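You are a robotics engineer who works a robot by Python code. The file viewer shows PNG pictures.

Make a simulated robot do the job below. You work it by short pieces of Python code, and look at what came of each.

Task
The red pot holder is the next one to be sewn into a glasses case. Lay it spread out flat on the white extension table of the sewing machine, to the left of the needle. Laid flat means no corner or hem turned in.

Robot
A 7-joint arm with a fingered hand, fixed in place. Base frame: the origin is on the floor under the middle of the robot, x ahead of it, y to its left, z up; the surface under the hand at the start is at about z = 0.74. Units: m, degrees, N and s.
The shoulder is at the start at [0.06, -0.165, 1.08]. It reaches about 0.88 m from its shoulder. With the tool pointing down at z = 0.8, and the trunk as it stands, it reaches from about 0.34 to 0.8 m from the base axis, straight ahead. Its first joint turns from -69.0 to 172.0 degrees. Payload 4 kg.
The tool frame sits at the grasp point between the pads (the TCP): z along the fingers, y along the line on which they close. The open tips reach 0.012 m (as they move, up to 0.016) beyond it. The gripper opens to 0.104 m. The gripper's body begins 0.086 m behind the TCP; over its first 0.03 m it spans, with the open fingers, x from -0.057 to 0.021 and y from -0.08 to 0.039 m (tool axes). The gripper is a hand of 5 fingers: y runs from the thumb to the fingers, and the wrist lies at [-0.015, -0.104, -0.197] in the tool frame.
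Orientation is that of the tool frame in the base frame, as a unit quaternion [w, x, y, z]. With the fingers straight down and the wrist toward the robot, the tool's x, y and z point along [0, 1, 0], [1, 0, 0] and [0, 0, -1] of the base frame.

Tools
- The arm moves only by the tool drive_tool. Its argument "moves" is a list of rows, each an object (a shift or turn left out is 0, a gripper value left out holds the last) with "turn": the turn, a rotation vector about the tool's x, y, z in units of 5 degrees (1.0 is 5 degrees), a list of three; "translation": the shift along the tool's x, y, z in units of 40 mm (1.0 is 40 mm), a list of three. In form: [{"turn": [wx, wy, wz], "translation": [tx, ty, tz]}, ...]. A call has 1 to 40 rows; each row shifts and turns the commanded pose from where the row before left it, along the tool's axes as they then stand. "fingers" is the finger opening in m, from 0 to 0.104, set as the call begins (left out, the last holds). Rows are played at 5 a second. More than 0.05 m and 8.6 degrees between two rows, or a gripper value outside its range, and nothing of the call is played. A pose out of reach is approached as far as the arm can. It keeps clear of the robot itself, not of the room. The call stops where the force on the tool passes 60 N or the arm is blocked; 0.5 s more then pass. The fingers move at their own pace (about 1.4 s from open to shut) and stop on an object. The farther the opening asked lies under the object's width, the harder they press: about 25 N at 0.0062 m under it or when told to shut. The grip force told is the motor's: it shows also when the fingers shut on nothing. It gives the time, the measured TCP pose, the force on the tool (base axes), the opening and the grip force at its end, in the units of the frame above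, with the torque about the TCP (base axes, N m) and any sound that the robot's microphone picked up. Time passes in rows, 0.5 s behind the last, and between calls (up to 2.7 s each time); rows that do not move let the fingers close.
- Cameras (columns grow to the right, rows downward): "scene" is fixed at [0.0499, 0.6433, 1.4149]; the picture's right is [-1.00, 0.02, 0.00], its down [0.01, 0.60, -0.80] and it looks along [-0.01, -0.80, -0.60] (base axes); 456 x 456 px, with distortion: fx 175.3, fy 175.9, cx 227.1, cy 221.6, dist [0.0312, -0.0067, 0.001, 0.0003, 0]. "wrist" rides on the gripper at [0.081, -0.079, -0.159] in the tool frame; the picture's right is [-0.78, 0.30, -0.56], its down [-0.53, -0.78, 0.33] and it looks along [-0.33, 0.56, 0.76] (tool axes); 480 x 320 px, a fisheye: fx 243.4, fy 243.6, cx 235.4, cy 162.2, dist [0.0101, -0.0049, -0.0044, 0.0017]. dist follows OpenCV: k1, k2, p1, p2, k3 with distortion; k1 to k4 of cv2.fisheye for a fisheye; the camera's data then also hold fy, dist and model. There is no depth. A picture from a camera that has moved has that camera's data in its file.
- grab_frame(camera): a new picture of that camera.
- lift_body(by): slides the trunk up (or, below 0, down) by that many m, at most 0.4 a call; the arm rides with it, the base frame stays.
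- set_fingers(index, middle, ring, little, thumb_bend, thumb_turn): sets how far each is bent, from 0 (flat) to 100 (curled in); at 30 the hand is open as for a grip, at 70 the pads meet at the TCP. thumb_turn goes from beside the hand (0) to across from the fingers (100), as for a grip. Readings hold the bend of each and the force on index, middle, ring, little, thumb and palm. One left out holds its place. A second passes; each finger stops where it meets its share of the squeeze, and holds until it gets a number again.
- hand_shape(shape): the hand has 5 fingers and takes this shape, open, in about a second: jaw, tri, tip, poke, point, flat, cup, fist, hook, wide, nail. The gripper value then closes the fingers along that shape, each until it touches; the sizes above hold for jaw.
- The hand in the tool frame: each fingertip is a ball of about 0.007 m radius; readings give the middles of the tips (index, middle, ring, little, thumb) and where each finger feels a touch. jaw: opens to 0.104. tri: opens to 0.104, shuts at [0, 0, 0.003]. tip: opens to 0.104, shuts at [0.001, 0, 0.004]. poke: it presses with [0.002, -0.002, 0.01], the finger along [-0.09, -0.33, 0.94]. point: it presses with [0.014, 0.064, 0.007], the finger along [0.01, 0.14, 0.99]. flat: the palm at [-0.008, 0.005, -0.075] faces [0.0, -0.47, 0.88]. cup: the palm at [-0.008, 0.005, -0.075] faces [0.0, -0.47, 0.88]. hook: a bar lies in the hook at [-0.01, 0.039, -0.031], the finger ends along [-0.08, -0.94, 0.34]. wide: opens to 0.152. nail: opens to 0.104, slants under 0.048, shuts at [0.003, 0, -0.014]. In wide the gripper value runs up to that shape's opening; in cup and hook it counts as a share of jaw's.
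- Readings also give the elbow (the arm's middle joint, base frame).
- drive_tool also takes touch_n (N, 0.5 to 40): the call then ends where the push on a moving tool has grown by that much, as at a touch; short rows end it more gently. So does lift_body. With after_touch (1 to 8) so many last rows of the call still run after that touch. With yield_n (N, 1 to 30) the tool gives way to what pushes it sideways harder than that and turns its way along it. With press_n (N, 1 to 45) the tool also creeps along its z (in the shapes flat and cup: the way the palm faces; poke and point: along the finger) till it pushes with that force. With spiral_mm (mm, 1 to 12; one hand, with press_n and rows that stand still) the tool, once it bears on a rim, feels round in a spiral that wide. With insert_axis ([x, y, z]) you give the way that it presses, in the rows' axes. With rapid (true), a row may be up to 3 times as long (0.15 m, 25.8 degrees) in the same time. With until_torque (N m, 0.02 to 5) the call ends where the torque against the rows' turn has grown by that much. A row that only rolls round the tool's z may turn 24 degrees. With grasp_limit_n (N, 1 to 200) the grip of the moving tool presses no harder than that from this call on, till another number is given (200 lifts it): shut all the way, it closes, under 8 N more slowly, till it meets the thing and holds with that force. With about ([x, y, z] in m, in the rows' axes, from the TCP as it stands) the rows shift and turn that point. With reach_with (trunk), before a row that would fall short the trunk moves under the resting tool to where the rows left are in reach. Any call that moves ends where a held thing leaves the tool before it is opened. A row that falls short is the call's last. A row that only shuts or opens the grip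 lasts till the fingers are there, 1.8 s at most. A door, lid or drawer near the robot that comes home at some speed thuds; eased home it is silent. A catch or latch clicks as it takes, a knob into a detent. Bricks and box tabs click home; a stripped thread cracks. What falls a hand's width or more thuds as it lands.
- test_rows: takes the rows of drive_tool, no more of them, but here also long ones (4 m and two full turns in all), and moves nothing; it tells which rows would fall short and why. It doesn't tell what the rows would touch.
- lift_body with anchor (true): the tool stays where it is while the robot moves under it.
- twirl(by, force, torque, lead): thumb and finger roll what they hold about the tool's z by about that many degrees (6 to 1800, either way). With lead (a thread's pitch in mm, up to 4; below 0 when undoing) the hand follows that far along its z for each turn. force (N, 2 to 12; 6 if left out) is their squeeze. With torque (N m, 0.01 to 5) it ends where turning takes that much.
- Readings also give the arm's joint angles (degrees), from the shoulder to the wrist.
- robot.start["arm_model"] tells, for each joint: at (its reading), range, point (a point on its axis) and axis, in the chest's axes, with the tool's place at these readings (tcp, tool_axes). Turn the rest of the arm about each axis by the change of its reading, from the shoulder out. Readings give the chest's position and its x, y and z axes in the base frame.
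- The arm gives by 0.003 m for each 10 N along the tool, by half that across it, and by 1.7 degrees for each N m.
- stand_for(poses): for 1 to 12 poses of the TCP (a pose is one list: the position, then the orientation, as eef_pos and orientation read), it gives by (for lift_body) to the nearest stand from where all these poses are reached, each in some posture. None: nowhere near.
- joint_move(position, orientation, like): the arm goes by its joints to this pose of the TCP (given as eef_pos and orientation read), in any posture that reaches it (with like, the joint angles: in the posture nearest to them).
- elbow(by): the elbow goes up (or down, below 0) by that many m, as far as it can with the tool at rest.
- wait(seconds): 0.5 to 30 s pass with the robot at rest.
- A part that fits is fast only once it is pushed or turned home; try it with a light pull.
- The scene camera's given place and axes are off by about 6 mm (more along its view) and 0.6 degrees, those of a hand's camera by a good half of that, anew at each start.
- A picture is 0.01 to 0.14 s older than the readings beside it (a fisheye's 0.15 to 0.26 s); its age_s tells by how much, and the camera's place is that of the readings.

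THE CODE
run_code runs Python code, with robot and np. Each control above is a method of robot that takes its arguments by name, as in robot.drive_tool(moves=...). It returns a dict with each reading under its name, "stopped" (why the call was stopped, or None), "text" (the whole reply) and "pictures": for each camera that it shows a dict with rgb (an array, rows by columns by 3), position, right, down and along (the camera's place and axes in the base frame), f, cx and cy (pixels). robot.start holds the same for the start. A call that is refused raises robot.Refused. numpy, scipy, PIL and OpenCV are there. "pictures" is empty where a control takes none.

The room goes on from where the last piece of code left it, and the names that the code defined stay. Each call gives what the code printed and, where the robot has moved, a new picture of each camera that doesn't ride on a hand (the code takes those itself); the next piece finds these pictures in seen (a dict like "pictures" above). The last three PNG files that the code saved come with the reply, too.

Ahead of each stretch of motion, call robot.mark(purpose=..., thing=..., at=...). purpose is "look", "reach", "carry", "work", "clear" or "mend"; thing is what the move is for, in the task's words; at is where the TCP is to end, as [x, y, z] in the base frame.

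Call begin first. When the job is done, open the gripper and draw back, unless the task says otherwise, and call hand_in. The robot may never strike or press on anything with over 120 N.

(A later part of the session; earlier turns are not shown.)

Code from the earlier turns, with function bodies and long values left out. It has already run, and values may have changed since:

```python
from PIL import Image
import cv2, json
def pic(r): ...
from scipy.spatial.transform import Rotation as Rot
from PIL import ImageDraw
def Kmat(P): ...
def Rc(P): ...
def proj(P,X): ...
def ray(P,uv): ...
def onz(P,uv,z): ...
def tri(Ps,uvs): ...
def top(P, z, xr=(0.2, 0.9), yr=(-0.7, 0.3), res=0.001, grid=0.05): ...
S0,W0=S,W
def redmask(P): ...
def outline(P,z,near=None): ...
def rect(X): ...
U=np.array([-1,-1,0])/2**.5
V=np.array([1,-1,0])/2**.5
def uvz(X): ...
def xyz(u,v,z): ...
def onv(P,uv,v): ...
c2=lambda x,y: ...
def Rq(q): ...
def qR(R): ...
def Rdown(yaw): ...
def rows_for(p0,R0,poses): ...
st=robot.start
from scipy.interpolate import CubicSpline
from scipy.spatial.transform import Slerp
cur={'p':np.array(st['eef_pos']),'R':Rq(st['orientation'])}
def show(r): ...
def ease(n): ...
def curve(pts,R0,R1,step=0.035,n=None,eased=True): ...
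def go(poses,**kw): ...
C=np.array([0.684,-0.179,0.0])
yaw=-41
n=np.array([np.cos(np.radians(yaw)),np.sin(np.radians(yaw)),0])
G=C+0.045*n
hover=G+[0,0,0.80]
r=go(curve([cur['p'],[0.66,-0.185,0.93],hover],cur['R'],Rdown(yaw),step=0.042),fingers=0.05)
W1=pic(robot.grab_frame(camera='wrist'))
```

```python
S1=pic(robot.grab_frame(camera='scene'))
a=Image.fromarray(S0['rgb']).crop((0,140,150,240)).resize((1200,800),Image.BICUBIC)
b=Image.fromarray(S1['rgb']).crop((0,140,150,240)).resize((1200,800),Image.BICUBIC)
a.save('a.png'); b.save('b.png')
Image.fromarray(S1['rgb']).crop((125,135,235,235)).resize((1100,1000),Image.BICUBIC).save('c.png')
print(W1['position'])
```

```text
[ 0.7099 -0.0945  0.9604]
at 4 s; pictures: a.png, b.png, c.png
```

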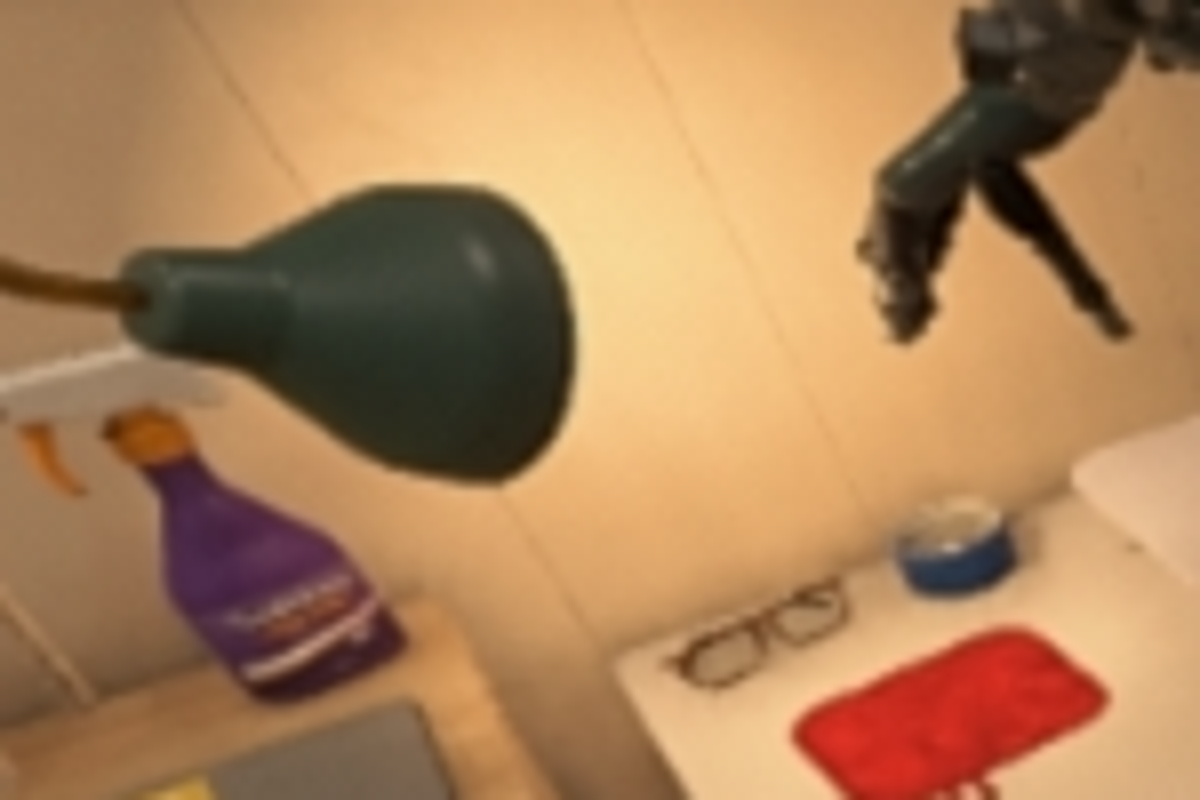

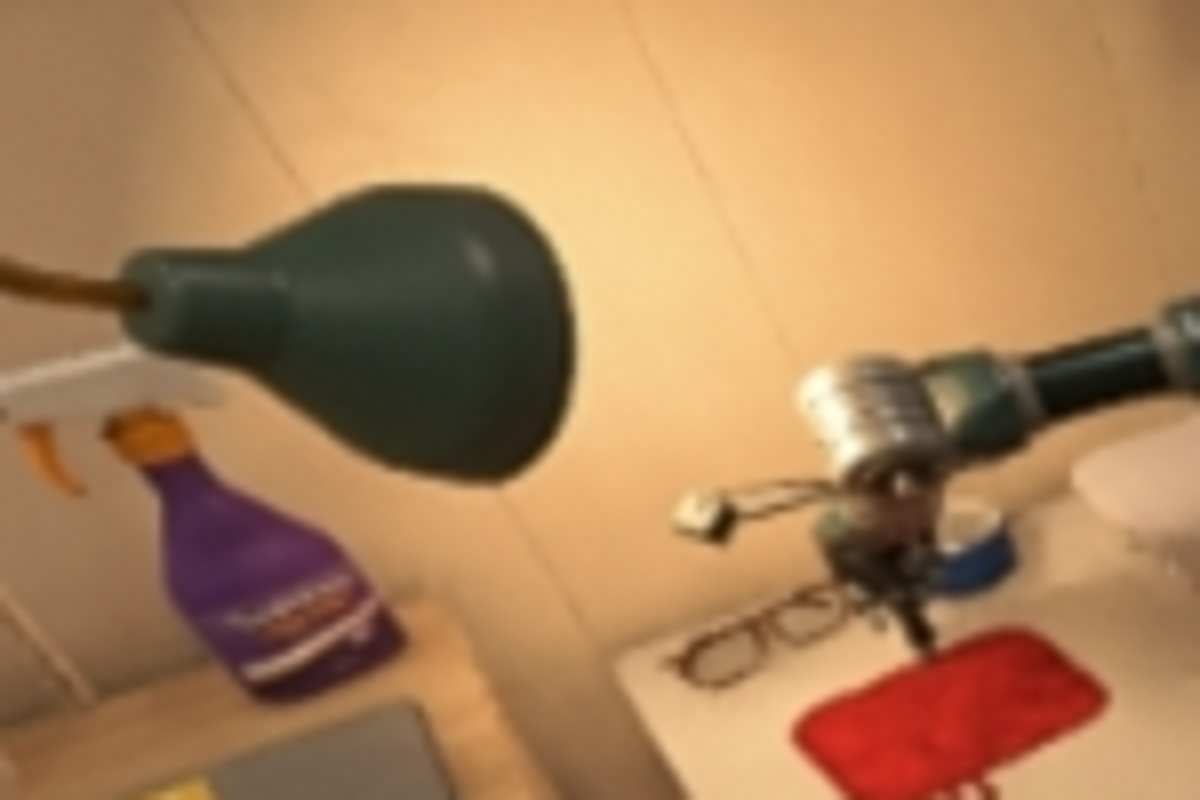

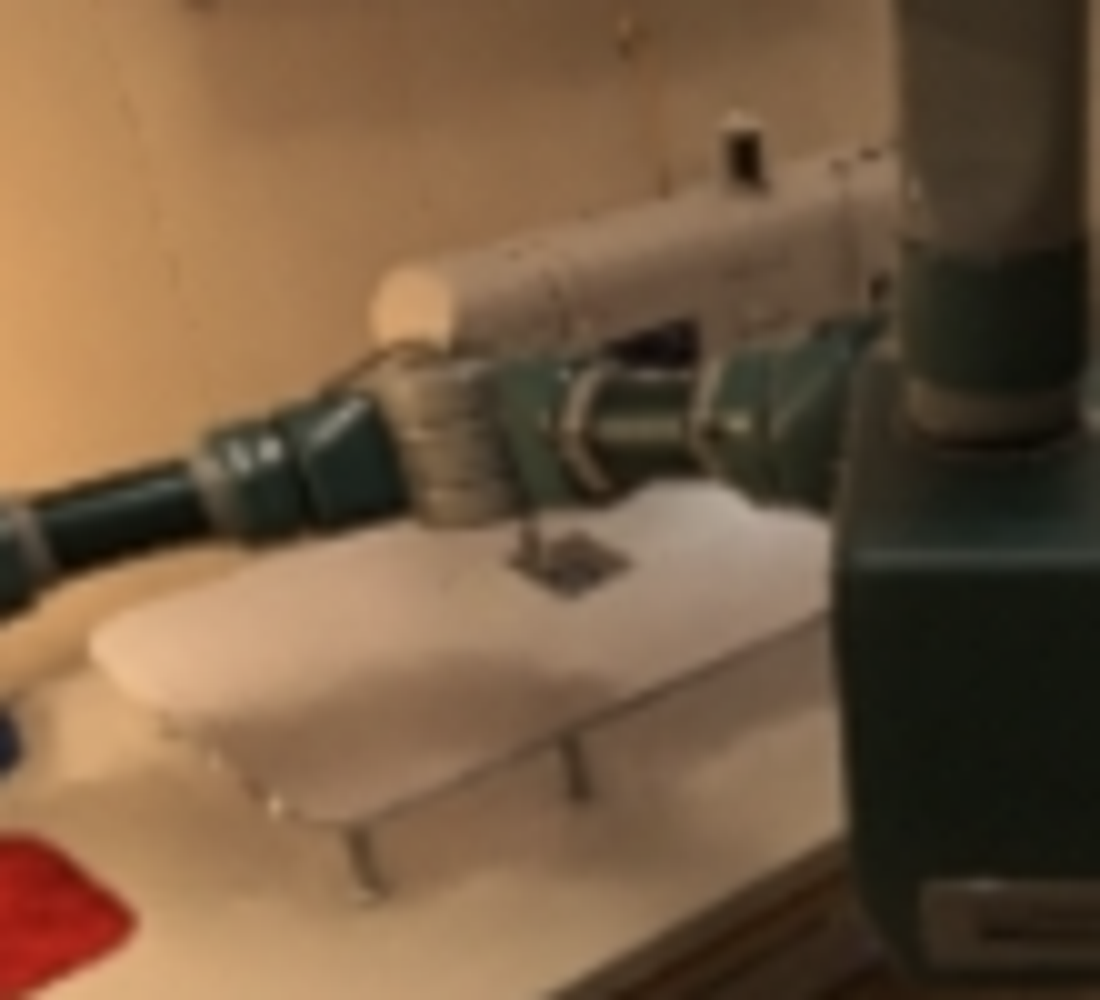

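```python
from scipy.optimize import least_squares
sp=np.array([(490,192),(535,225),(565,280),(577,340),(565,410),(530,465),(500,483)])/8+[0,140]-0.44
wp=np.array([(643,120),(700,110),(750,99),(800,88),(850,76),(900,67),(963,56)])/3-0.33
def circ(x,N=720):
    c=x[:3]; a=np.array([np.cos(x[3])*np.cos(x[4]),np.sin(x[3])*np.cos(x[4]),np.sin(x[4])]); e1=np.cross(a,[0,0,1]);e1/=np.linalg.norm(e1);e2=np.cross(a,e1)
    t=np.linspace(0,2*np.pi,N); return c+x[5]*(np.outer(np.cos(t),e1)+np.outer(np.sin(t),e2))
def res(x):
    X=circ(x,3000);o=[]
    for P,pp in ((S0,sp),(W0,wp)):
        q=proj(P,X); o+=list(np.min(np.linalg.norm(q[None]-pp[:,None],axis=2),1))
    q=proj(W0,X); o+=[q[:,0].min()-wp[0,0],q[:,0].max()-wp[-1,0]]
    return np.array(o)
f=least_squares(res,[0.73,-0.07,1.10,-2.0,-0.5,0.07],diff_step=1e-3); print(f.x,np.round(f.fun,1))
RIM=circ(f.x,72); print(RIM[::6].round(3)); print(uvz(RIM[::6]).round(3))
G=C+0.049*n
robot.mark(purpose='reach',thing='red pot holder',at=(G+[0,0,0.757]).tolist())
R=Rdown(yaw)
r=go([(G+[0,0,z],R) for z in (0.795,0.79,0.785,0.78,0.775,0.771,0.767,0.763,0.76,0.757,0.754,0.751,0.748,0.745)],touch_n=2.0); show(r)
W2=pic(robot.grab_frame(camera='wrist'))
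Image.fromarray(W2['rgb']).resize((1440,960),Image.LANCZOS).save('w.png')
```

```text
[ 0.74918491 -0.07030717  1.0996327  -1.91257218 -0.5265017   0.07601264] [ 0.7  0.1  0.5  0.9  1.   1.4  1.6  1.4  0.4  0.   0.1  0.3  0.1  0.2
 -1.7  0. ]
[[ 0.678 -0.045  1.1  ]
 [ 0.694 -0.03   1.066]
 [ 0.725 -0.026  1.042]
 [ 0.764 -0.035  1.034]
 [ 0.798 -0.053  1.044]
 [ 0.818 -0.076  1.069]
 [ 0.82  -0.097  1.103]
 [ 0.802 -0.111  1.135]
 [ 0.77  -0.114  1.158]
 [ 0.732 -0.105  1.165]
 [ 0.698 -0.086  1.154]
 [ 0.679 -0.063  1.128]]
[[-0.447  0.511  1.1  ]
 [-0.469  0.512  1.066]
 [-0.494  0.532  1.042]
 [-0.515  0.565  1.034]
 [-0.527  0.602  1.044]
 [-0.525  0.632  1.069]
 [-0.511  0.649  1.103]
 [-0.489  0.646  1.135]
 [-0.464  0.625  1.158]
 [-0.443  0.591  1.165]
 [-0.433  0.554  1.154]
 [-0.436  0.524  1.128]]
stopped: stopped in row 14: the force on the tool changed by as much as was asked; the commanded pose now lies on the row's line, as far along as the tool got
t: 7.1
eef_pos: [0.7194, -0.2102, 0.7544]
orientation: [0.001, 0.909, 0.417, 0.0]
ft_force: [1.4, -0.5, 0.9]
torque: [-0.02, -0.03, 0.0]
opening: 0.0501
finger_force: 0.1
shape: jaw
bend: [51.0, 51.0, 51.0, 51.0, 51.0, 100.0]
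finger forces: [0.1, 0.0, 0.0, 0.1, 0.1, 0.1]
fingertips: [[0.0056, 0.0323, 0.0041], [-0.0109, 0.0317, 0.0048], [-0.0272, 0.0325, 0.0004], [-0.0414, 0.0337, -0.0115], [-0.0004, -0.033, 0.0032]]
joint angles: [72.4, 28.9, -79.9, 63.6, -141.4, 76.4, -98.8]
elbow: [0.3531, -0.3072, 0.9872]
joints allow a turn about the tool's z of: [50.0, -60.0]
trunk travel left (down, up): [-0.574, 0.336]
chest position: [0.0033, -0.0022, 1.0786]
chest axes: [[1.0, 0.0, -0.0033], [0.0, 1.0, 0.0024], [0.0033, -0.0024, 1.0]]
stopped in row 14: the force on the tool changed by as much as was asked; the commanded pose now lies on the row's line, as far along as the tool got
at 7 s; pictures: scene, w.png
```

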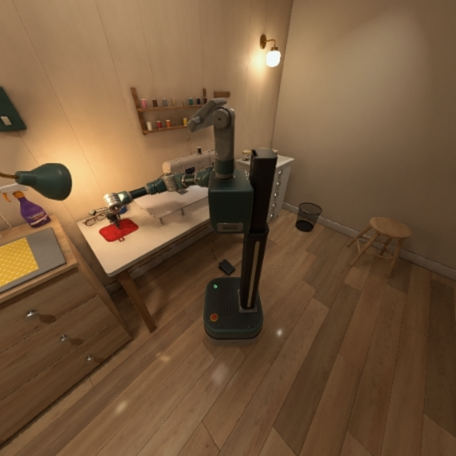

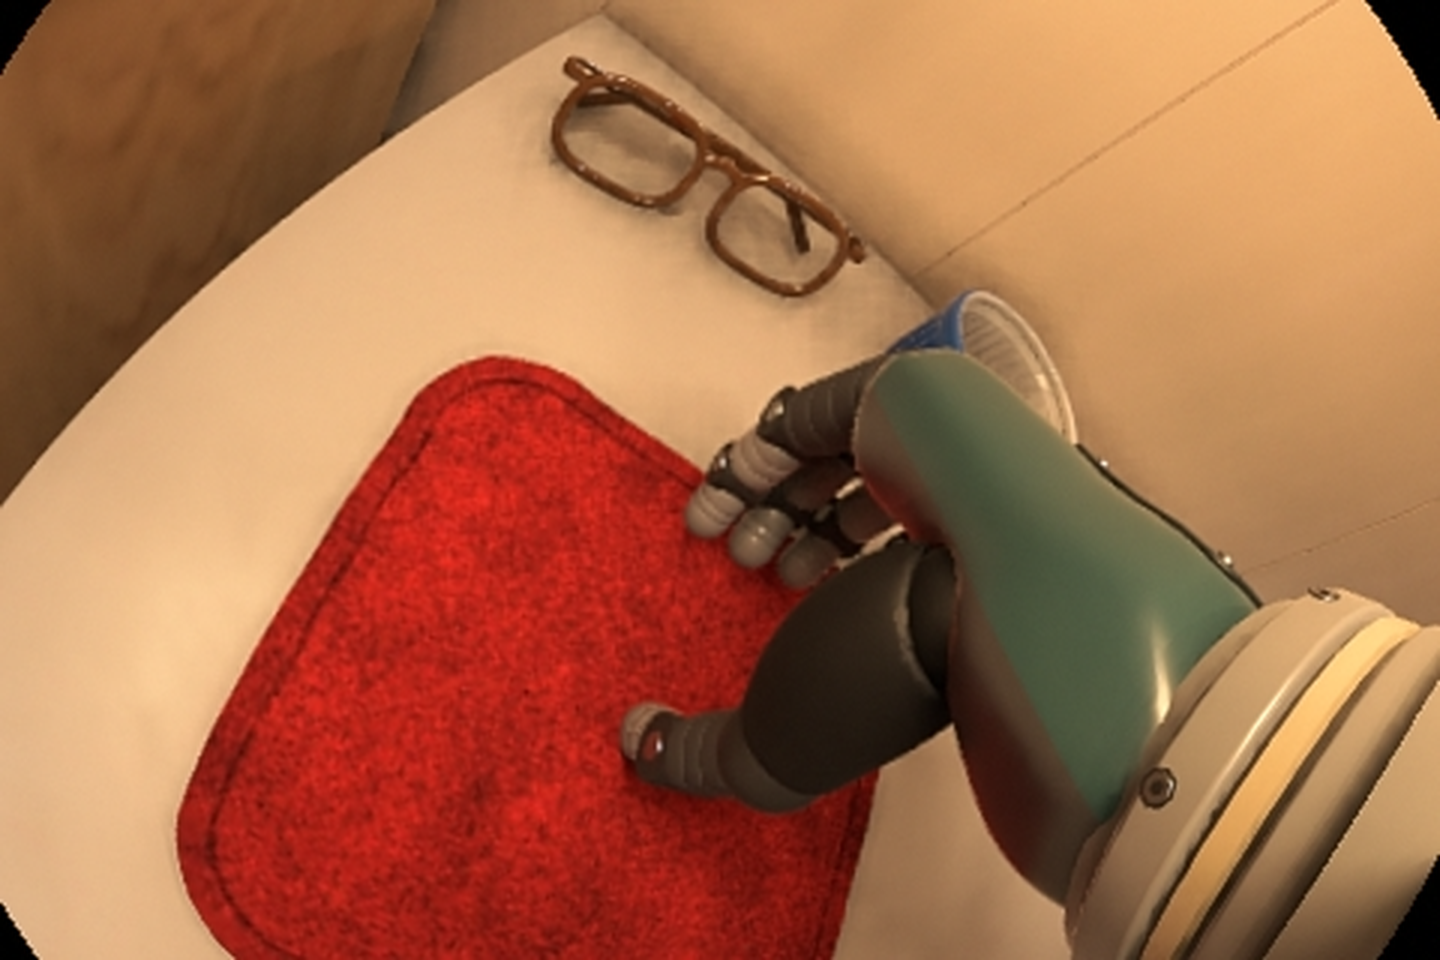

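```python
Z={'translation':[0,0,0],'turn':[0,0,0]}
robot.mark(purpose='reach',thing='red pot holder',at=[0.7194,-0.2102,0.752])
r=robot.drive_tool(moves=[Z]*4,press_n=6); show(r)
r=robot.drive_tool(moves=[Z]*6,press_n=6,fingers=0.0,grasp_limit_n=16); show(r)
cur['p']=np.array(r['eef_pos']); cur['R']=Rq(r['orientation'])
W3=pic(robot.grab_frame(camera='wrist'))
Image.fromarray(W3['rgb']).resize((1440,960),Image.LANCZOS).save('w.png')
```

```text
stopped: None
t: 8.3
eef_pos: [0.721, -0.2082, 0.7534]
orientation: [0.001, 0.909, 0.416, 0.002]
ft_force: [-0.9, -0.5, 7.1]
mean force: [-0.55, -0.47, 4.6]
torque: [0.04, 0.06, -0.01]
opening: 0.0504
finger_force: 0.0
shape: jaw
bend: [51.0, 51.0, 51.0, 51.0, 50.0, 100.0]
finger forces: [0.0, 0.0, 0.0, 0.0, 0.1, 0.0]
fingertips: [[0.0056, 0.0323, 0.0041], [-0.0109, 0.0317, 0.0048], [-0.0272, 0.0325, 0.0004], [-0.0414, 0.0337, -0.0115], [-0.0004, -0.033, 0.0032]]
joint angles: [72.3, 28.7, -79.9, 63.0, -141.4, 76.1, -98.9]
elbow: [0.3542, -0.31, 0.9896]
joints allow a turn about the tool's z of: [40.0, -50.0]
trunk travel left (down, up): [-0.574, 0.336]
chest position: [0.0019, -0.0014, 1.0788]
chest axes: [[1.0, 0.0, -0.0022], [0.0001, 1.0, 0.0021], [0.0022, -0.0021, 1.0]]
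stopped: None
t: 10.1
eef_pos: [0.7227, -0.2089, 0.7537]
orientation: [0.0, 0.909, 0.417, 0.002]
ft_force: [-0.7, -0.1, 5.5]
mean force: [-0.57, 0.43, 6.06]
torque: [0.04, -0.01, 0.01]
opening: 0.0135
finger_force: 0.1
shape: jaw
bend: [66.0, 65.0, 69.0, 69.0, 63.0, 100.0]
finger forces: [0.0, 0.0, 0.0, 0.0, 0.0, 0.0]
fingertips: [[0.006, 0.0118, 0.0034], [-0.0114, 0.0142, 0.0034], [-0.0265, 0.0085, 0.0009], [-0.043, 0.0104, -0.012], [0.0005, -0.0181, 0.0029]]
joint angles: [72.4, 28.7, -79.8, 63.1, -141.3, 76.1, -98.9]
elbow: [0.3542, -0.31, 0.9896]
joints allow a turn about the tool's z of: [40.0, -50.0]
trunk travel left (down, up): [-0.574, 0.336]
chest position: [0.0024, -0.0015, 1.0788]
chest axes: [[1.0, -0.0001, -0.0027], [0.0001, 1.0, 0.0022], [0.0027, -0.0022, 1.0]]
at 10 s; pictures: scene, w.png
```

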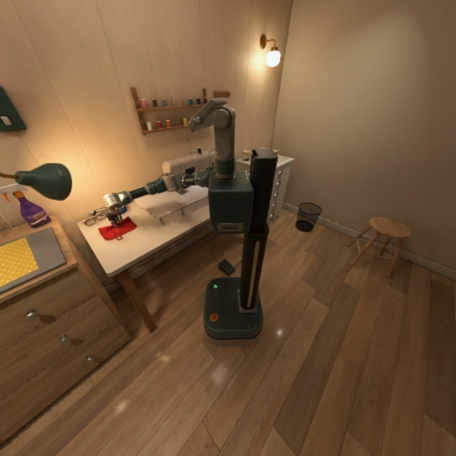

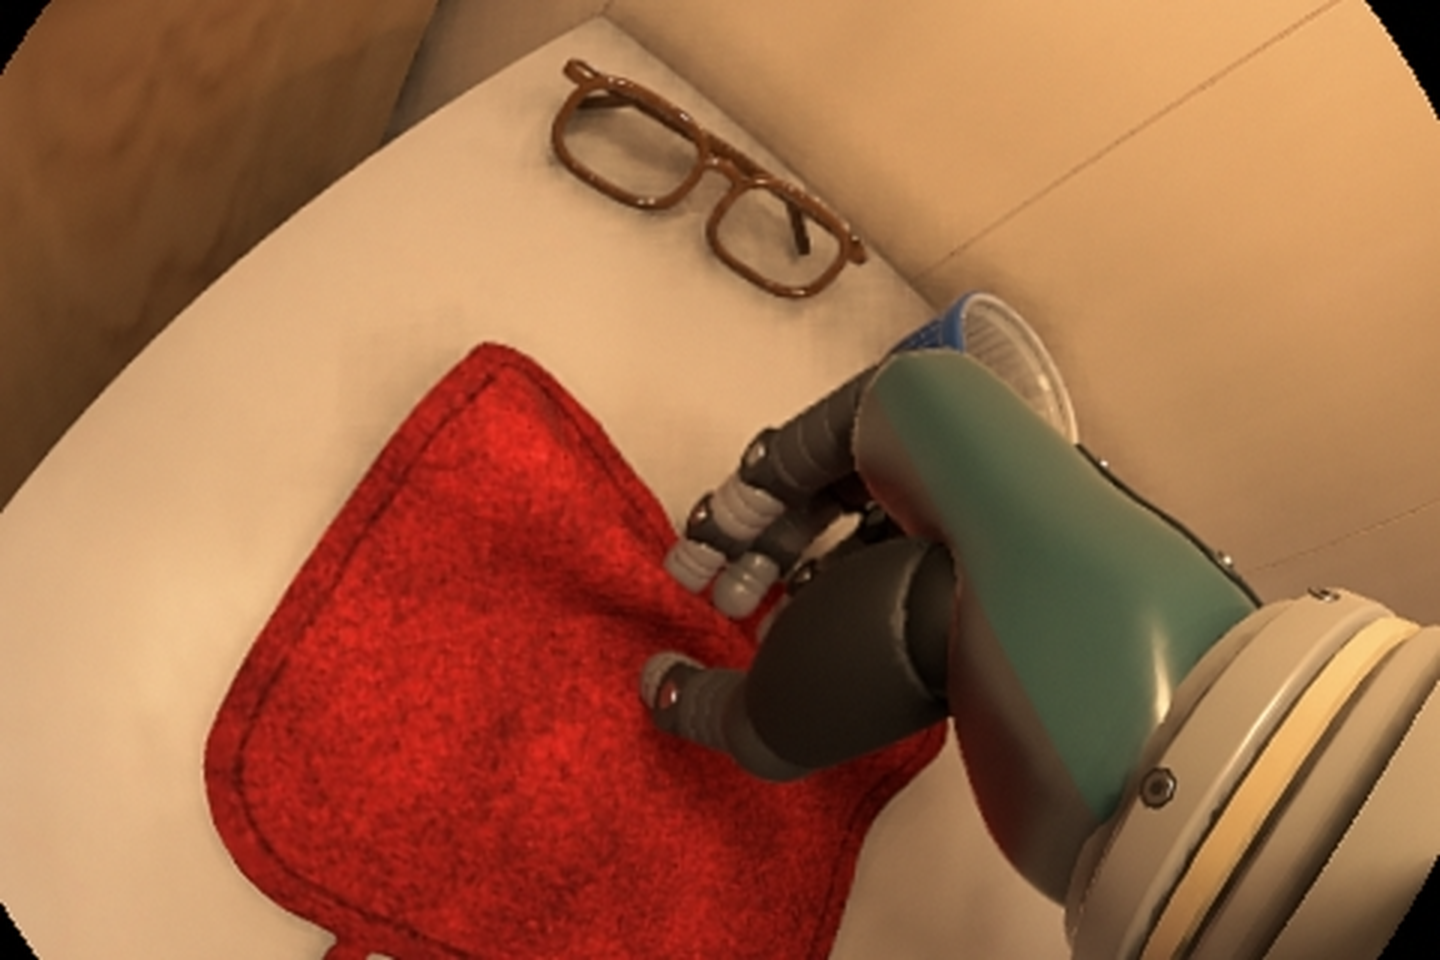

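```python
r=robot.wait(seconds=0.5); show(r)
W3=pic(robot.grab_frame(camera='wrist'))
Image.fromarray(W3['rgb']).resize((1440,960),Image.LANCZOS).save('w.png')
```

```text
stopped: None
t: 11.9
eef_pos: [0.7212, -0.2081, 0.7546]
orientation: [0.0, 0.909, 0.417, 0.002]
ft_force: [0.3, 0.8, 4.8]
mean force: [0.04, 0.99, 5.71]
torque: [0.03, 0.05, 0.02]
opening: 0.0
finger_force: 16.1
shape: jaw
bend: [68.0, 71.0, 72.0, 72.0, 70.0, 100.0]
finger forces: [0.1, 0.0, 0.1, 0.1, 0.1, 0.1]
fingertips: [[0.0038, 0.0043, 0.0036], [-0.0109, 0.0041, 0.0038], [-0.028, 0.0002, 0.0002], [-0.0419, 0.0021, -0.0114], [-0.0011, -0.0116, 0.0042]]
joint angles: [72.4, 28.7, -79.8, 63.1, -141.3, 76.1, -98.9]
elbow: [0.3542, -0.31, 0.9896]
trunk travel left (down, up): [-0.574, 0.336]
chest position: [0.0023, -0.0012, 1.0788]
chest axes: [[1.0, 0.0001, -0.0026], [-0.0001, 1.0, 0.002], [0.0026, -0.002, 1.0]]
at 12 s; pictures: scene, w.png
```

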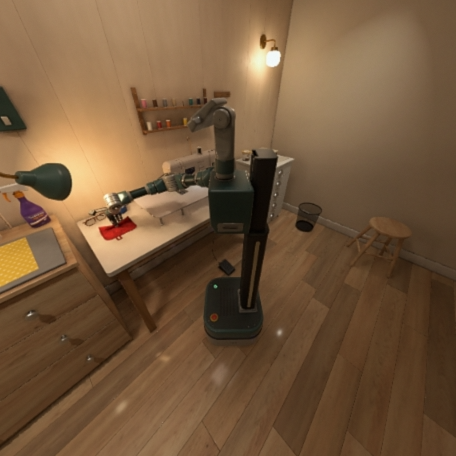

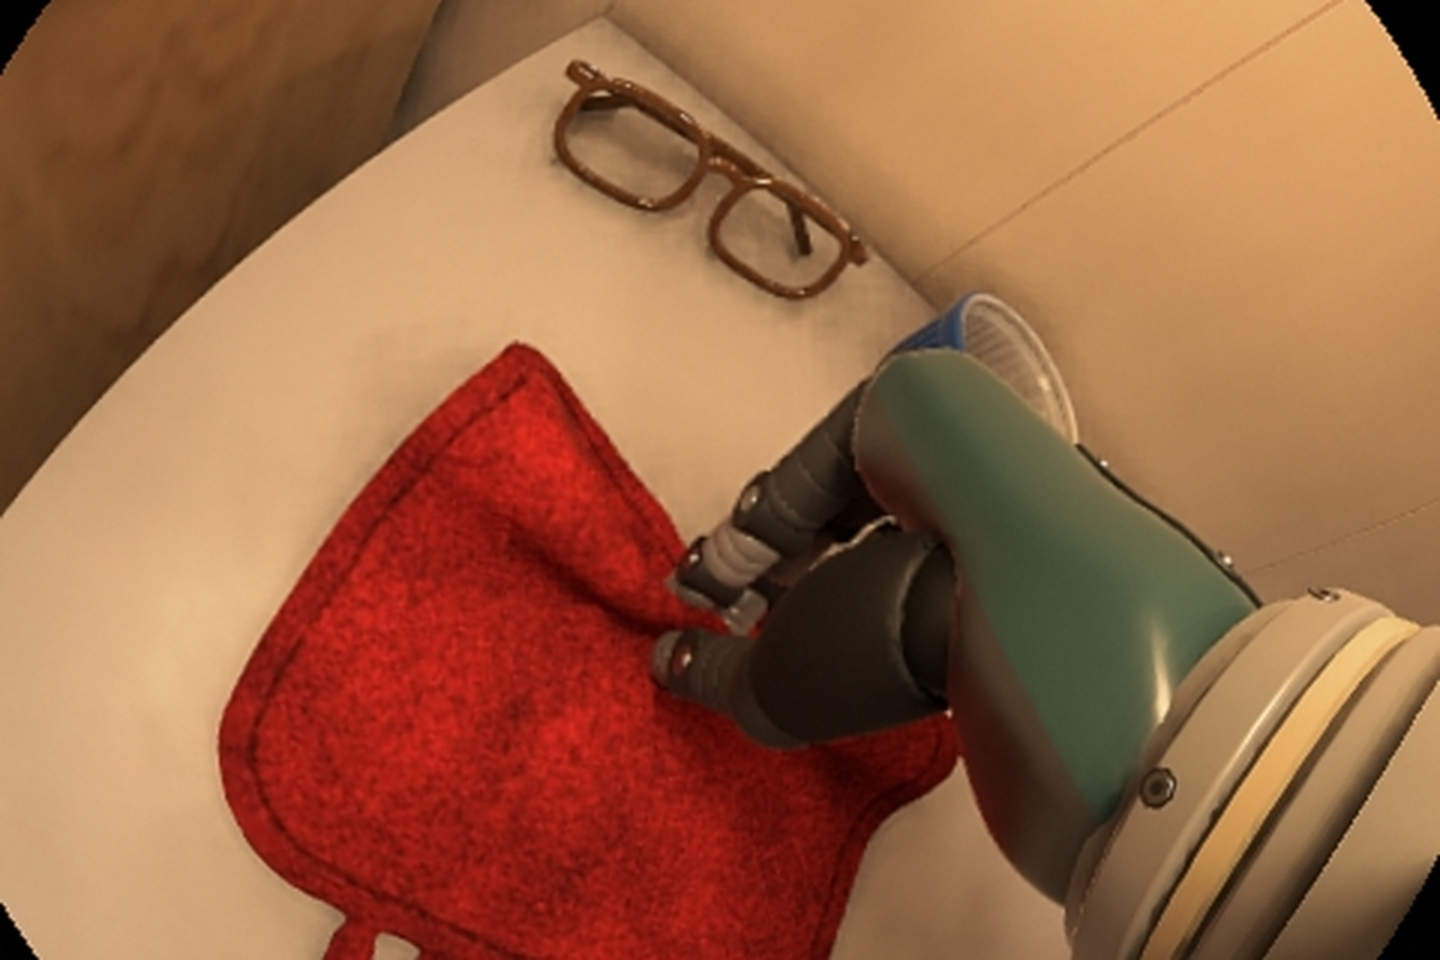

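```python
cur['p']=np.array(r['eef_pos']); cur['R']=Rq(r['orientation'])
pts=[cur['p'],xyz(-0.358,0.645,0.80),xyz(-0.335,0.605,0.885),xyz(-0.295,0.565,0.985)]
poses=curve(pts,cur['R'],Rdown(-45),step=0.028)
for p,R_ in poses:
    cam=p+R_.apply([0.081,-0.079,-0.159]); wr=p+R_.apply([-0.015,-0.104,-0.197])
    print(uvz(p).round(3),np.linalg.norm(RIM-cam,axis=1).min().round(3),np.linalg.norm(RIM-wr,axis=1).min().round(3))
print(robot.test_rows(moves=rows_for(cur['p'],cur['R'],poses))['text'])
robot.mark(purpose='carry',thing='red pot holder',at=xyz(-0.078,0.66,0.83).tolist())
r=go(poses); show(r)
W4=pic(robot.grab_frame(camera='wrist')); S4=pic(robot.grab_frame(camera='scene'))
Image.fromarray(W4['rgb']).resize((1440,960),Image.LANCZOS).save('w.png')
Image.fromarray(S4['rgb']).crop((80,130,220,250)).resize((1120,960),Image.BICUBIC).save('s.png')
```

```text
[-0.363  0.657  0.757] 0.14 0.176
[-0.362  0.655  0.766] 0.133 0.171
[-0.361  0.652  0.779] 0.122 0.164
[-0.359  0.646  0.796] 0.109 0.154
[-0.355  0.639  0.816] 0.095 0.144
[-0.35   0.629  0.838] 0.082 0.136
[-0.343  0.617  0.861] 0.07 0.13
[-0.335  0.605  0.884] 0.06 0.129
[-0.327  0.594  0.907] 0.053 0.133
[-0.318  0.584  0.928] 0.051 0.142
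[-0.311  0.576  0.947] 0.055 0.151
[-0.304  0.571  0.963] 0.061 0.161
[-0.299  0.567  0.975] 0.067 0.169
[-0.296  0.566  0.982] 0.071 0.174
[-0.295  0.565  0.985] 0.073 0.175
every row is in reach
fingertips at the last pose, as now bent (base frame): [[0.613, -0.191, 0.977], [0.603, -0.202, 0.977], [0.588, -0.211, 0.981], [0.579, -0.222, 0.993], [0.599, -0.184, 0.977]]
stopped: None
t: 15.2
eef_pos: [0.6077, -0.1907, 0.9812]
orientation: [-0.001, 0.925, 0.38, 0.0]
ft_force: [-0.2, 0.3, -0.2]
torque: [0.02, 0.01, 0.0]
opening: 0.0
finger_force: 15.8
shape: jaw
bend: [68.0, 71.0, 72.0, 72.0, 70.0, 100.0]
finger forces: [0.1, 0.0, 0.0, 0.0, 0.1, 0.0]
fingertips: [[0.0038, 0.0043, 0.0036], [-0.0109, 0.0041, 0.0038], [-0.028, 0.0002, 0.0002], [-0.0419, 0.0021, -0.0114], [-0.0022, -0.0107, 0.0041]]
joint angles: [97.4, 40.8, -82.7, 95.4, -121.2, 105.8, -88.3]
elbow: [0.3271, -0.3719, 1.1153]
joints allow a turn about the tool's z of: [90.0, -70.0]
trunk travel left (down, up): [-0.574, 0.336]
chest position: [0.0024, -0.0026, 1.077]
chest axes: [[1.0, 0.0, -0.0029], [0.0, 1.0, 0.0026], [0.0029, -0.0026, 1.0]]
at 16 s; pictures: scene, w.png, s.png
```

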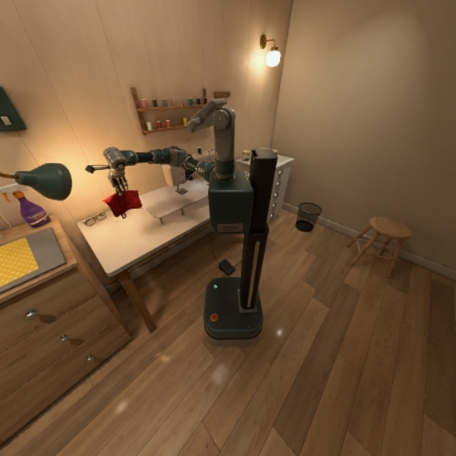

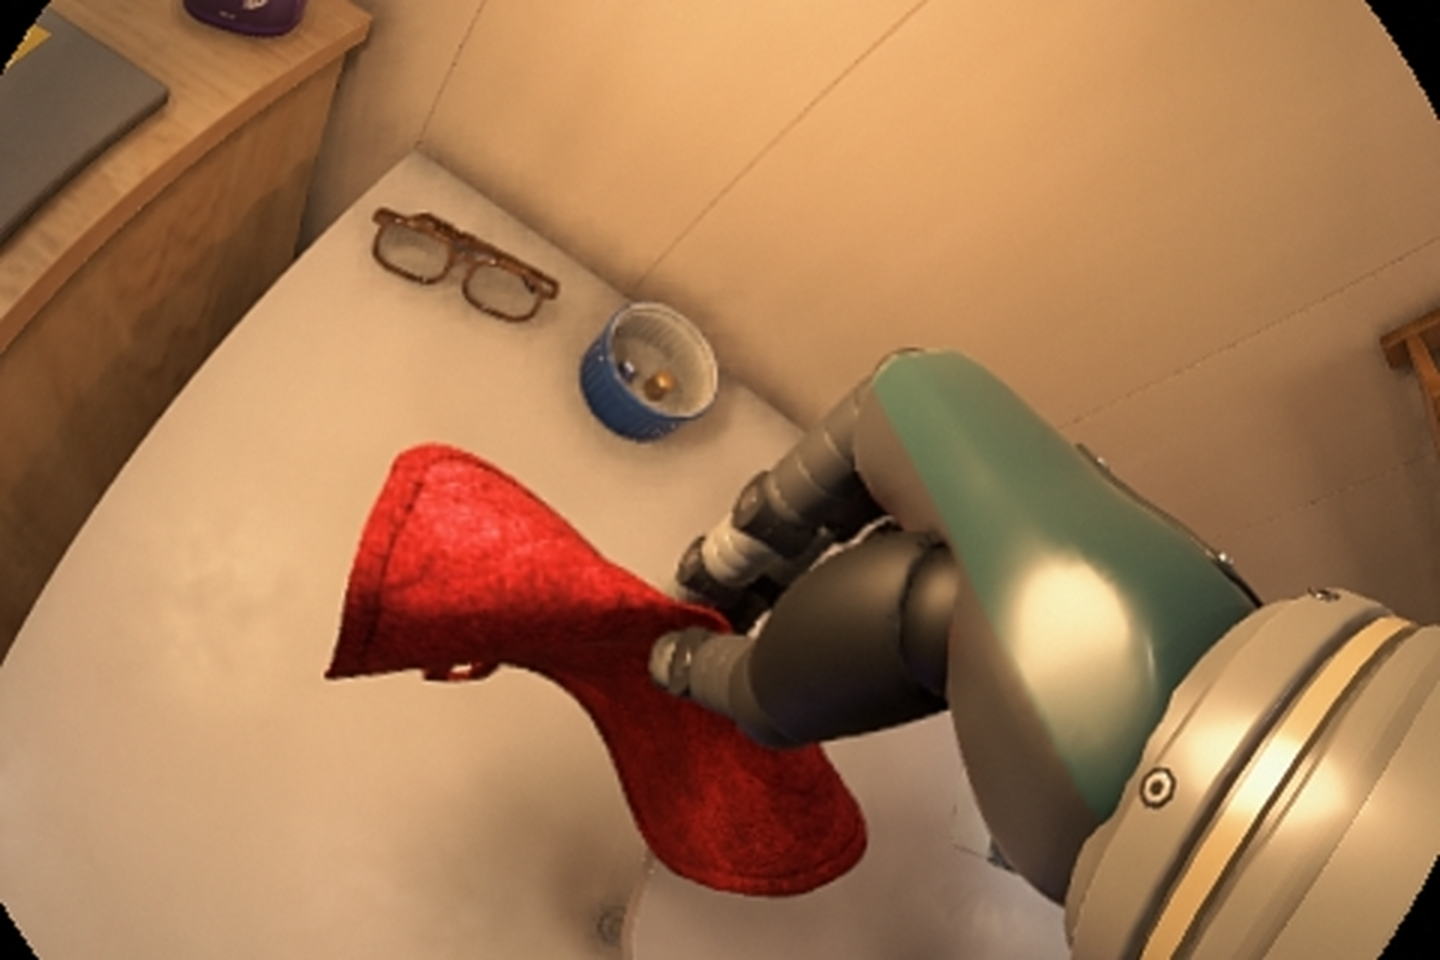

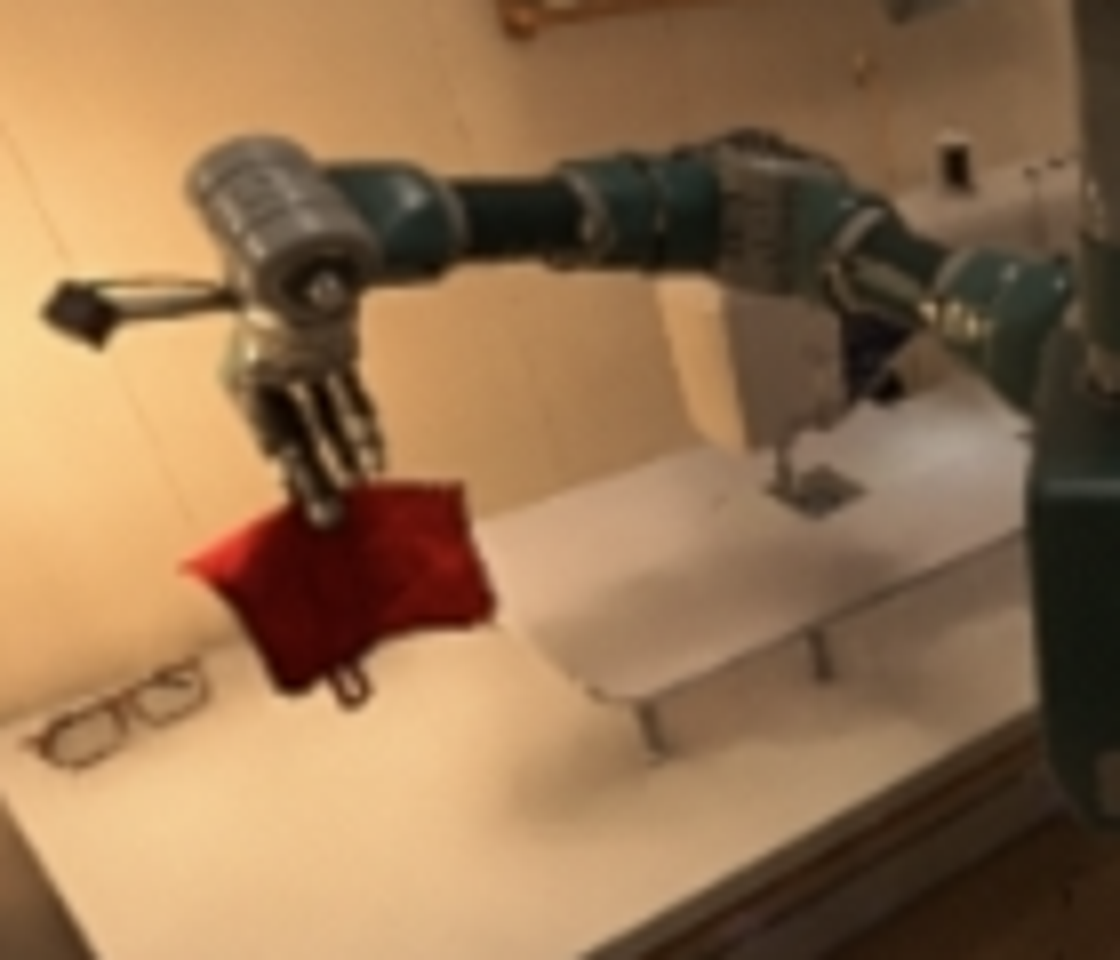

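```python
cs=lambda x,y:np.array([80+(x+.5)/8-.5,130+(y+.5)/8-.5]); cw=lambda x,y:np.array([(x+.5)/3-.5,(y+.5)/3-.5])
tcp=np.array(r['eef_pos']); print('tcp',uvz(tcp))
print('thumb chk',proj(S4,tcp+Rq(r['orientation']).apply([-0.002,-0.0107,0.004])),cs(322,512))
for nme,a,b in [('LB',(288,690),(328,678)),('loop',(350,708),(455,680)),('RB',(492,615),(690,880)),('LT',(185,568),(425,445)),('RT',(462,485),(862,830)),('mid',(385,640),(570,690)),('plate',(770,490),(990,855))]:
    X,e=tri([S4,W4],[cs(*a),cw(*b)]); print(nme,uvz(X).round(3),(uvz(X)-uvz(tcp)).round(3),e)
def topuv(P,z,ur=(-0.3,0.2),vr=(0.38,0.88),res=0.0005,grid=0.05):
    us=np.arange(ur[0],ur[1],res); vs=np.arange(vr[1],vr[0],-res)
    Vv,Uu=np.meshgrid(vs,us,indexing='ij')
    X=Uu.ravel()[:,None]*U+Vv.ravel()[:,None]*V+[0,0,z]
    uv=proj(P,X).reshape(Uu.shape+(2,)).astype(np.float32)
    I=Image.fromarray(cv2.remap(P['rgb'],uv[...,0],uv[...,1],cv2.INTER_CUBIC));d=ImageDraw.Draw(I)
    for v in np.arange(np.ceil(vr[0]/grid)*grid,vr[1],grid):
        rr=(vr[1]-v)/res; d.text((2,rr-5),f'{v:.2f}',fill=(0,255,255))
        for u in np.arange(np.ceil(ur[0]/grid)*grid,ur[1],grid):
            c=(u-ur[0])/res; d.line([c-2,rr,c+2,rr],fill=(0,255,255)); d.line([c,rr-2,c,rr+2],fill=(0,255,255))
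    for u in np.arange(np.ceil(ur[0]/grid)*grid,ur[1],grid): d.text(((u-ur[0])/res-12,2),f'{u:.2f}',fill=(0,255,255))
    return I
topuv(S4,0.815).save('a.png'); topuv(W4,0.815).save('b.png'); topuv(W0,0.815).save('c.png')
```

```text
tcp [-0.29486353  0.56455405  0.9812    ]
thumb chk [[118.39791298 193.47822406]] [119.8125 193.5625]
LB [-0.36   0.518  0.884] [-0.065 -0.046 -0.097] [array([-1.5,  0.5]), array([5.5, 4.2])]
loop [-0.318  0.552  0.835] [-0.023 -0.013 -0.146] [array([ 0.1, -0.1]), array([-0.4, -0.3])]
RB [-0.219  0.507  0.891] [ 0.076 -0.058 -0.09 ] [array([ 0.6, -0.8]), array([-4.4, -1. ])]
LT [-0.372  0.576  0.958] [-0.077  0.012 -0.023] [array([-1.3,  0.2]), array([4.6, 4.4])]
RT [-0.207  0.533  0.971] [ 0.088 -0.031 -0.01 ] [array([-0.1,  0.2]), array([1.1, 0.1])]
mid [-0.28   0.563  0.868] [ 0.015 -0.002 -0.113] [array([-0., -0.]), array([-0., -0.])]
plate [0.041 0.583 0.853] [ 0.336  0.019 -0.128] [array([-0.2,  0.9]), array([ 3. , -0.2])]
at 16 s; pictures: a.png, b.png, c.png
```

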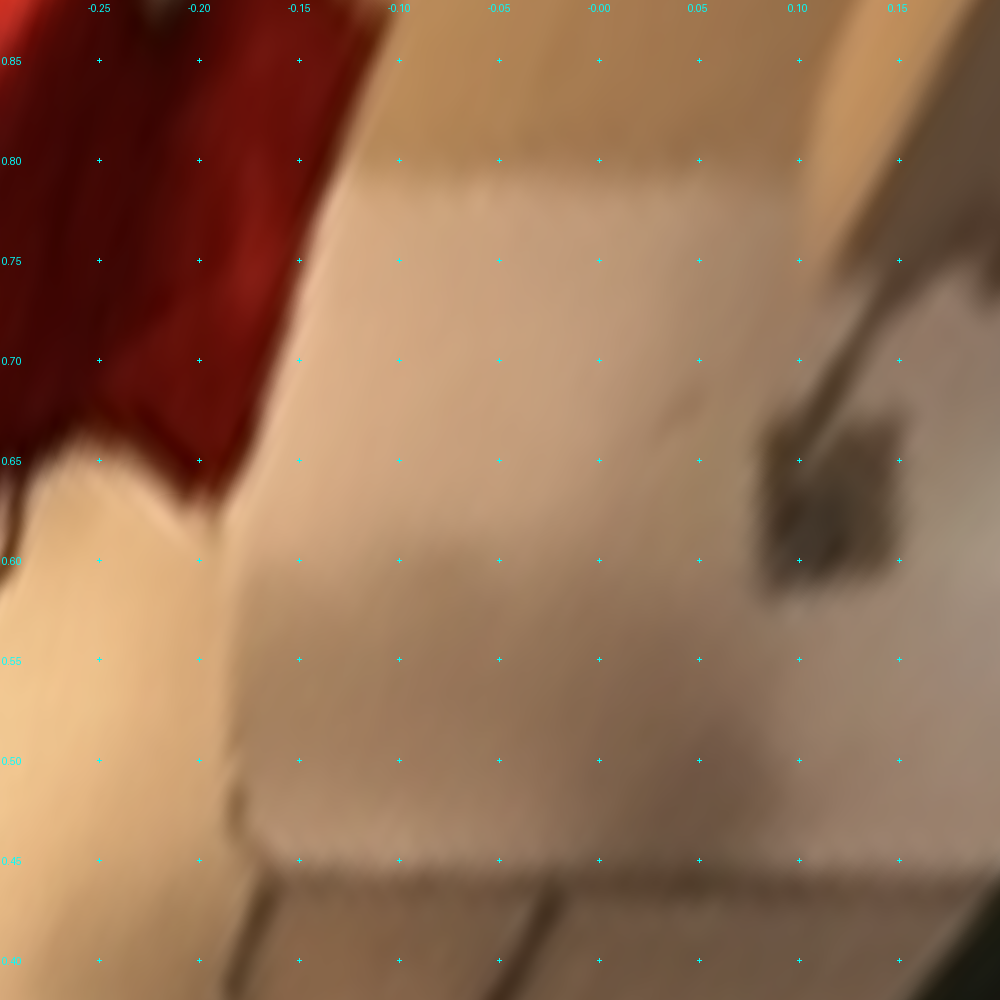

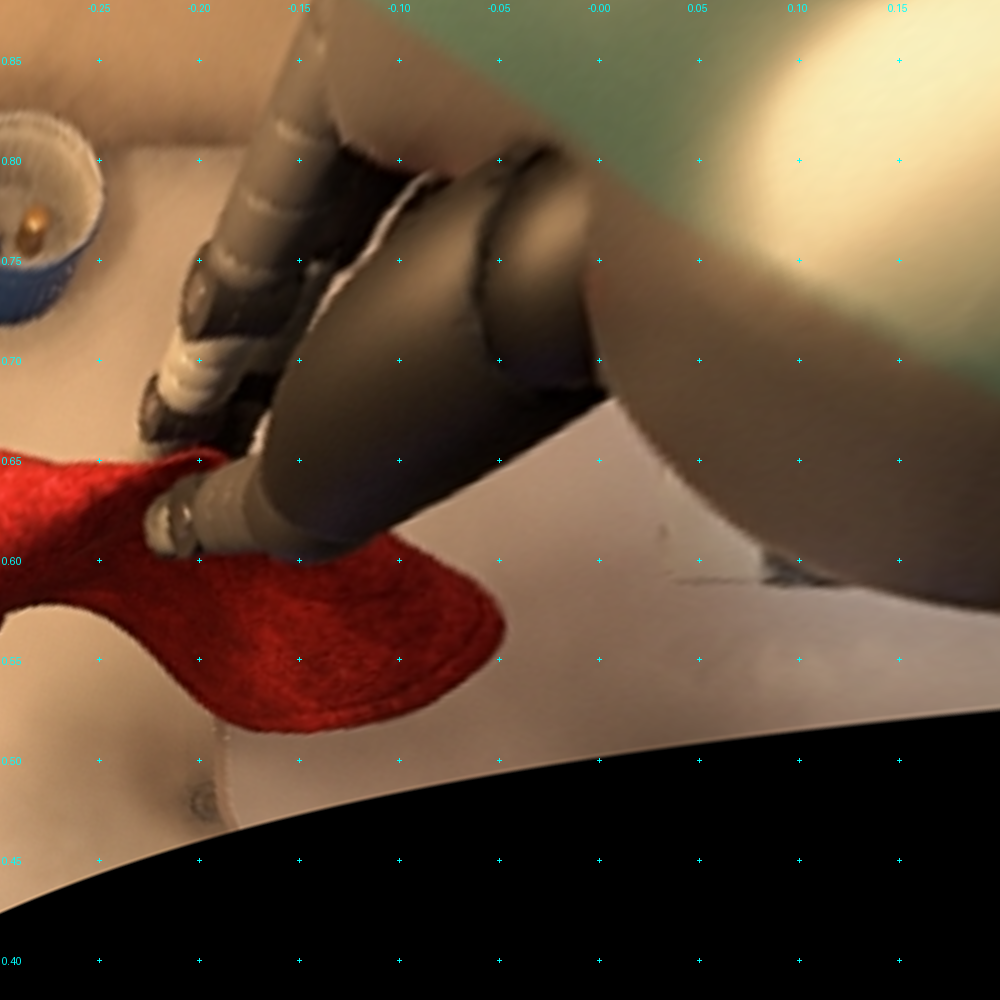

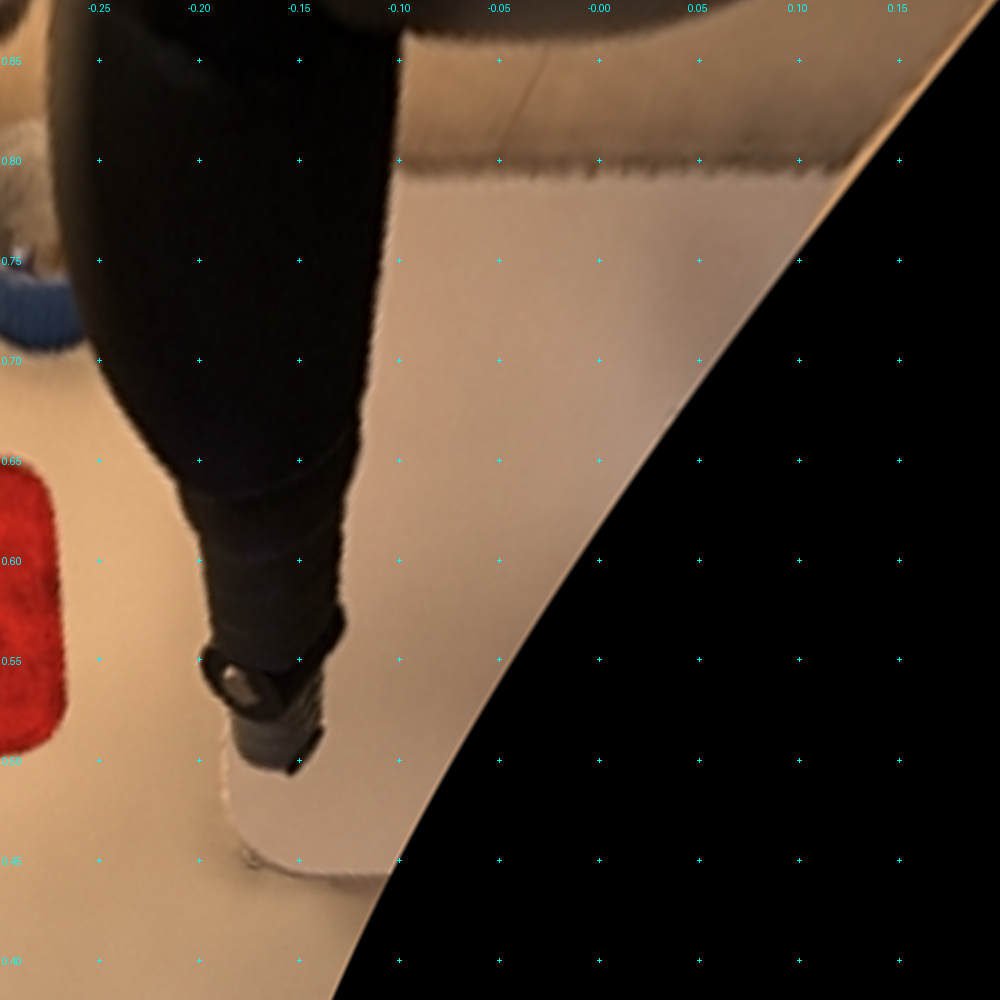

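```python
pts=[cur['p'],xyz(-0.19,0.522,0.987),xyz(-0.078,0.50,0.975)]
poses=curve(pts,cur['R'],Rdown(-45),step=0.03)
lay=[(xyz(-0.076,0.55,0.91),Rdown(-45)),(xyz(-0.076,0.65,0.83),Rdown(-45))]
t=robot.test_rows(moves=rows_for(cur['p'],cur['R'],poses+lay)); print(t['text'])
if 'every row is in reach' in t['text']:
    robot.mark(purpose='carry',thing='red pot holder',at=xyz(-0.076,0.65,0.83).tolist())
    r=go(poses); show(r); print(uvz(np.array(r['elbow'])))
    W5=pic(robot.grab_frame(camera='wrist')); S5=pic(robot.grab_frame(camera='scene'))
    Image.fromarray(W5['rgb']).resize((1440,960),Image.LANCZOS).save('w.png')
    Image.fromarray(S5['rgb']).crop((100,120,240,240)).resize((1120,960),Image.BICUBIC).save('s.png')
```

```text
every row is in reach
fingertips at the last pose, as now bent (base frame): [[0.517, -0.406, 0.823], [0.507, -0.417, 0.823], [0.492, -0.426, 0.827], [0.483, -0.437, 0.839], [0.503, -0.4, 0.823]]
stopped: None
t: 19.7
eef_pos: [0.4062, -0.2965, 0.9724]
orientation: [-0.001, 0.925, 0.38, 0.0]
ft_force: [-0.4, 0.0, -0.4]
torque: [-0.02, -0.02, -0.02]
opening: 0.0
finger_force: 16.4
shape: jaw
bend: [68.0, 71.0, 72.0, 72.0, 70.0, 100.0]
finger forces: [0.1, 0.0, 0.0, 0.1, 0.1, 0.1]
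fingertips: [[0.0038, 0.0043, 0.0036], [-0.0109, 0.0041, 0.0038], [-0.028, 0.0002, 0.0002], [-0.0419, 0.0021, -0.0114], [-0.0022, -0.0107, 0.0041]]
joint angles: [105.0, 77.3, -84.8, 135.8, -111.0, 108.5, -84.4]
elbow: [0.1514, -0.4955, 1.1012]
joints allow a turn about the tool's z of: [270.0, -70.0]
trunk travel left (down, up): [-0.574, 0.336]
chest position: [0.0015, -0.0033, 1.0767]
chest axes: [[1.0, 0.0, -0.0013], [0.0, 1.0, 0.0036], [0.0013, -0.0036, 1.0]]
[0.24331544 0.45742738 1.1012    ]
at 20 s; pictures: scene, w.png, s.png
```

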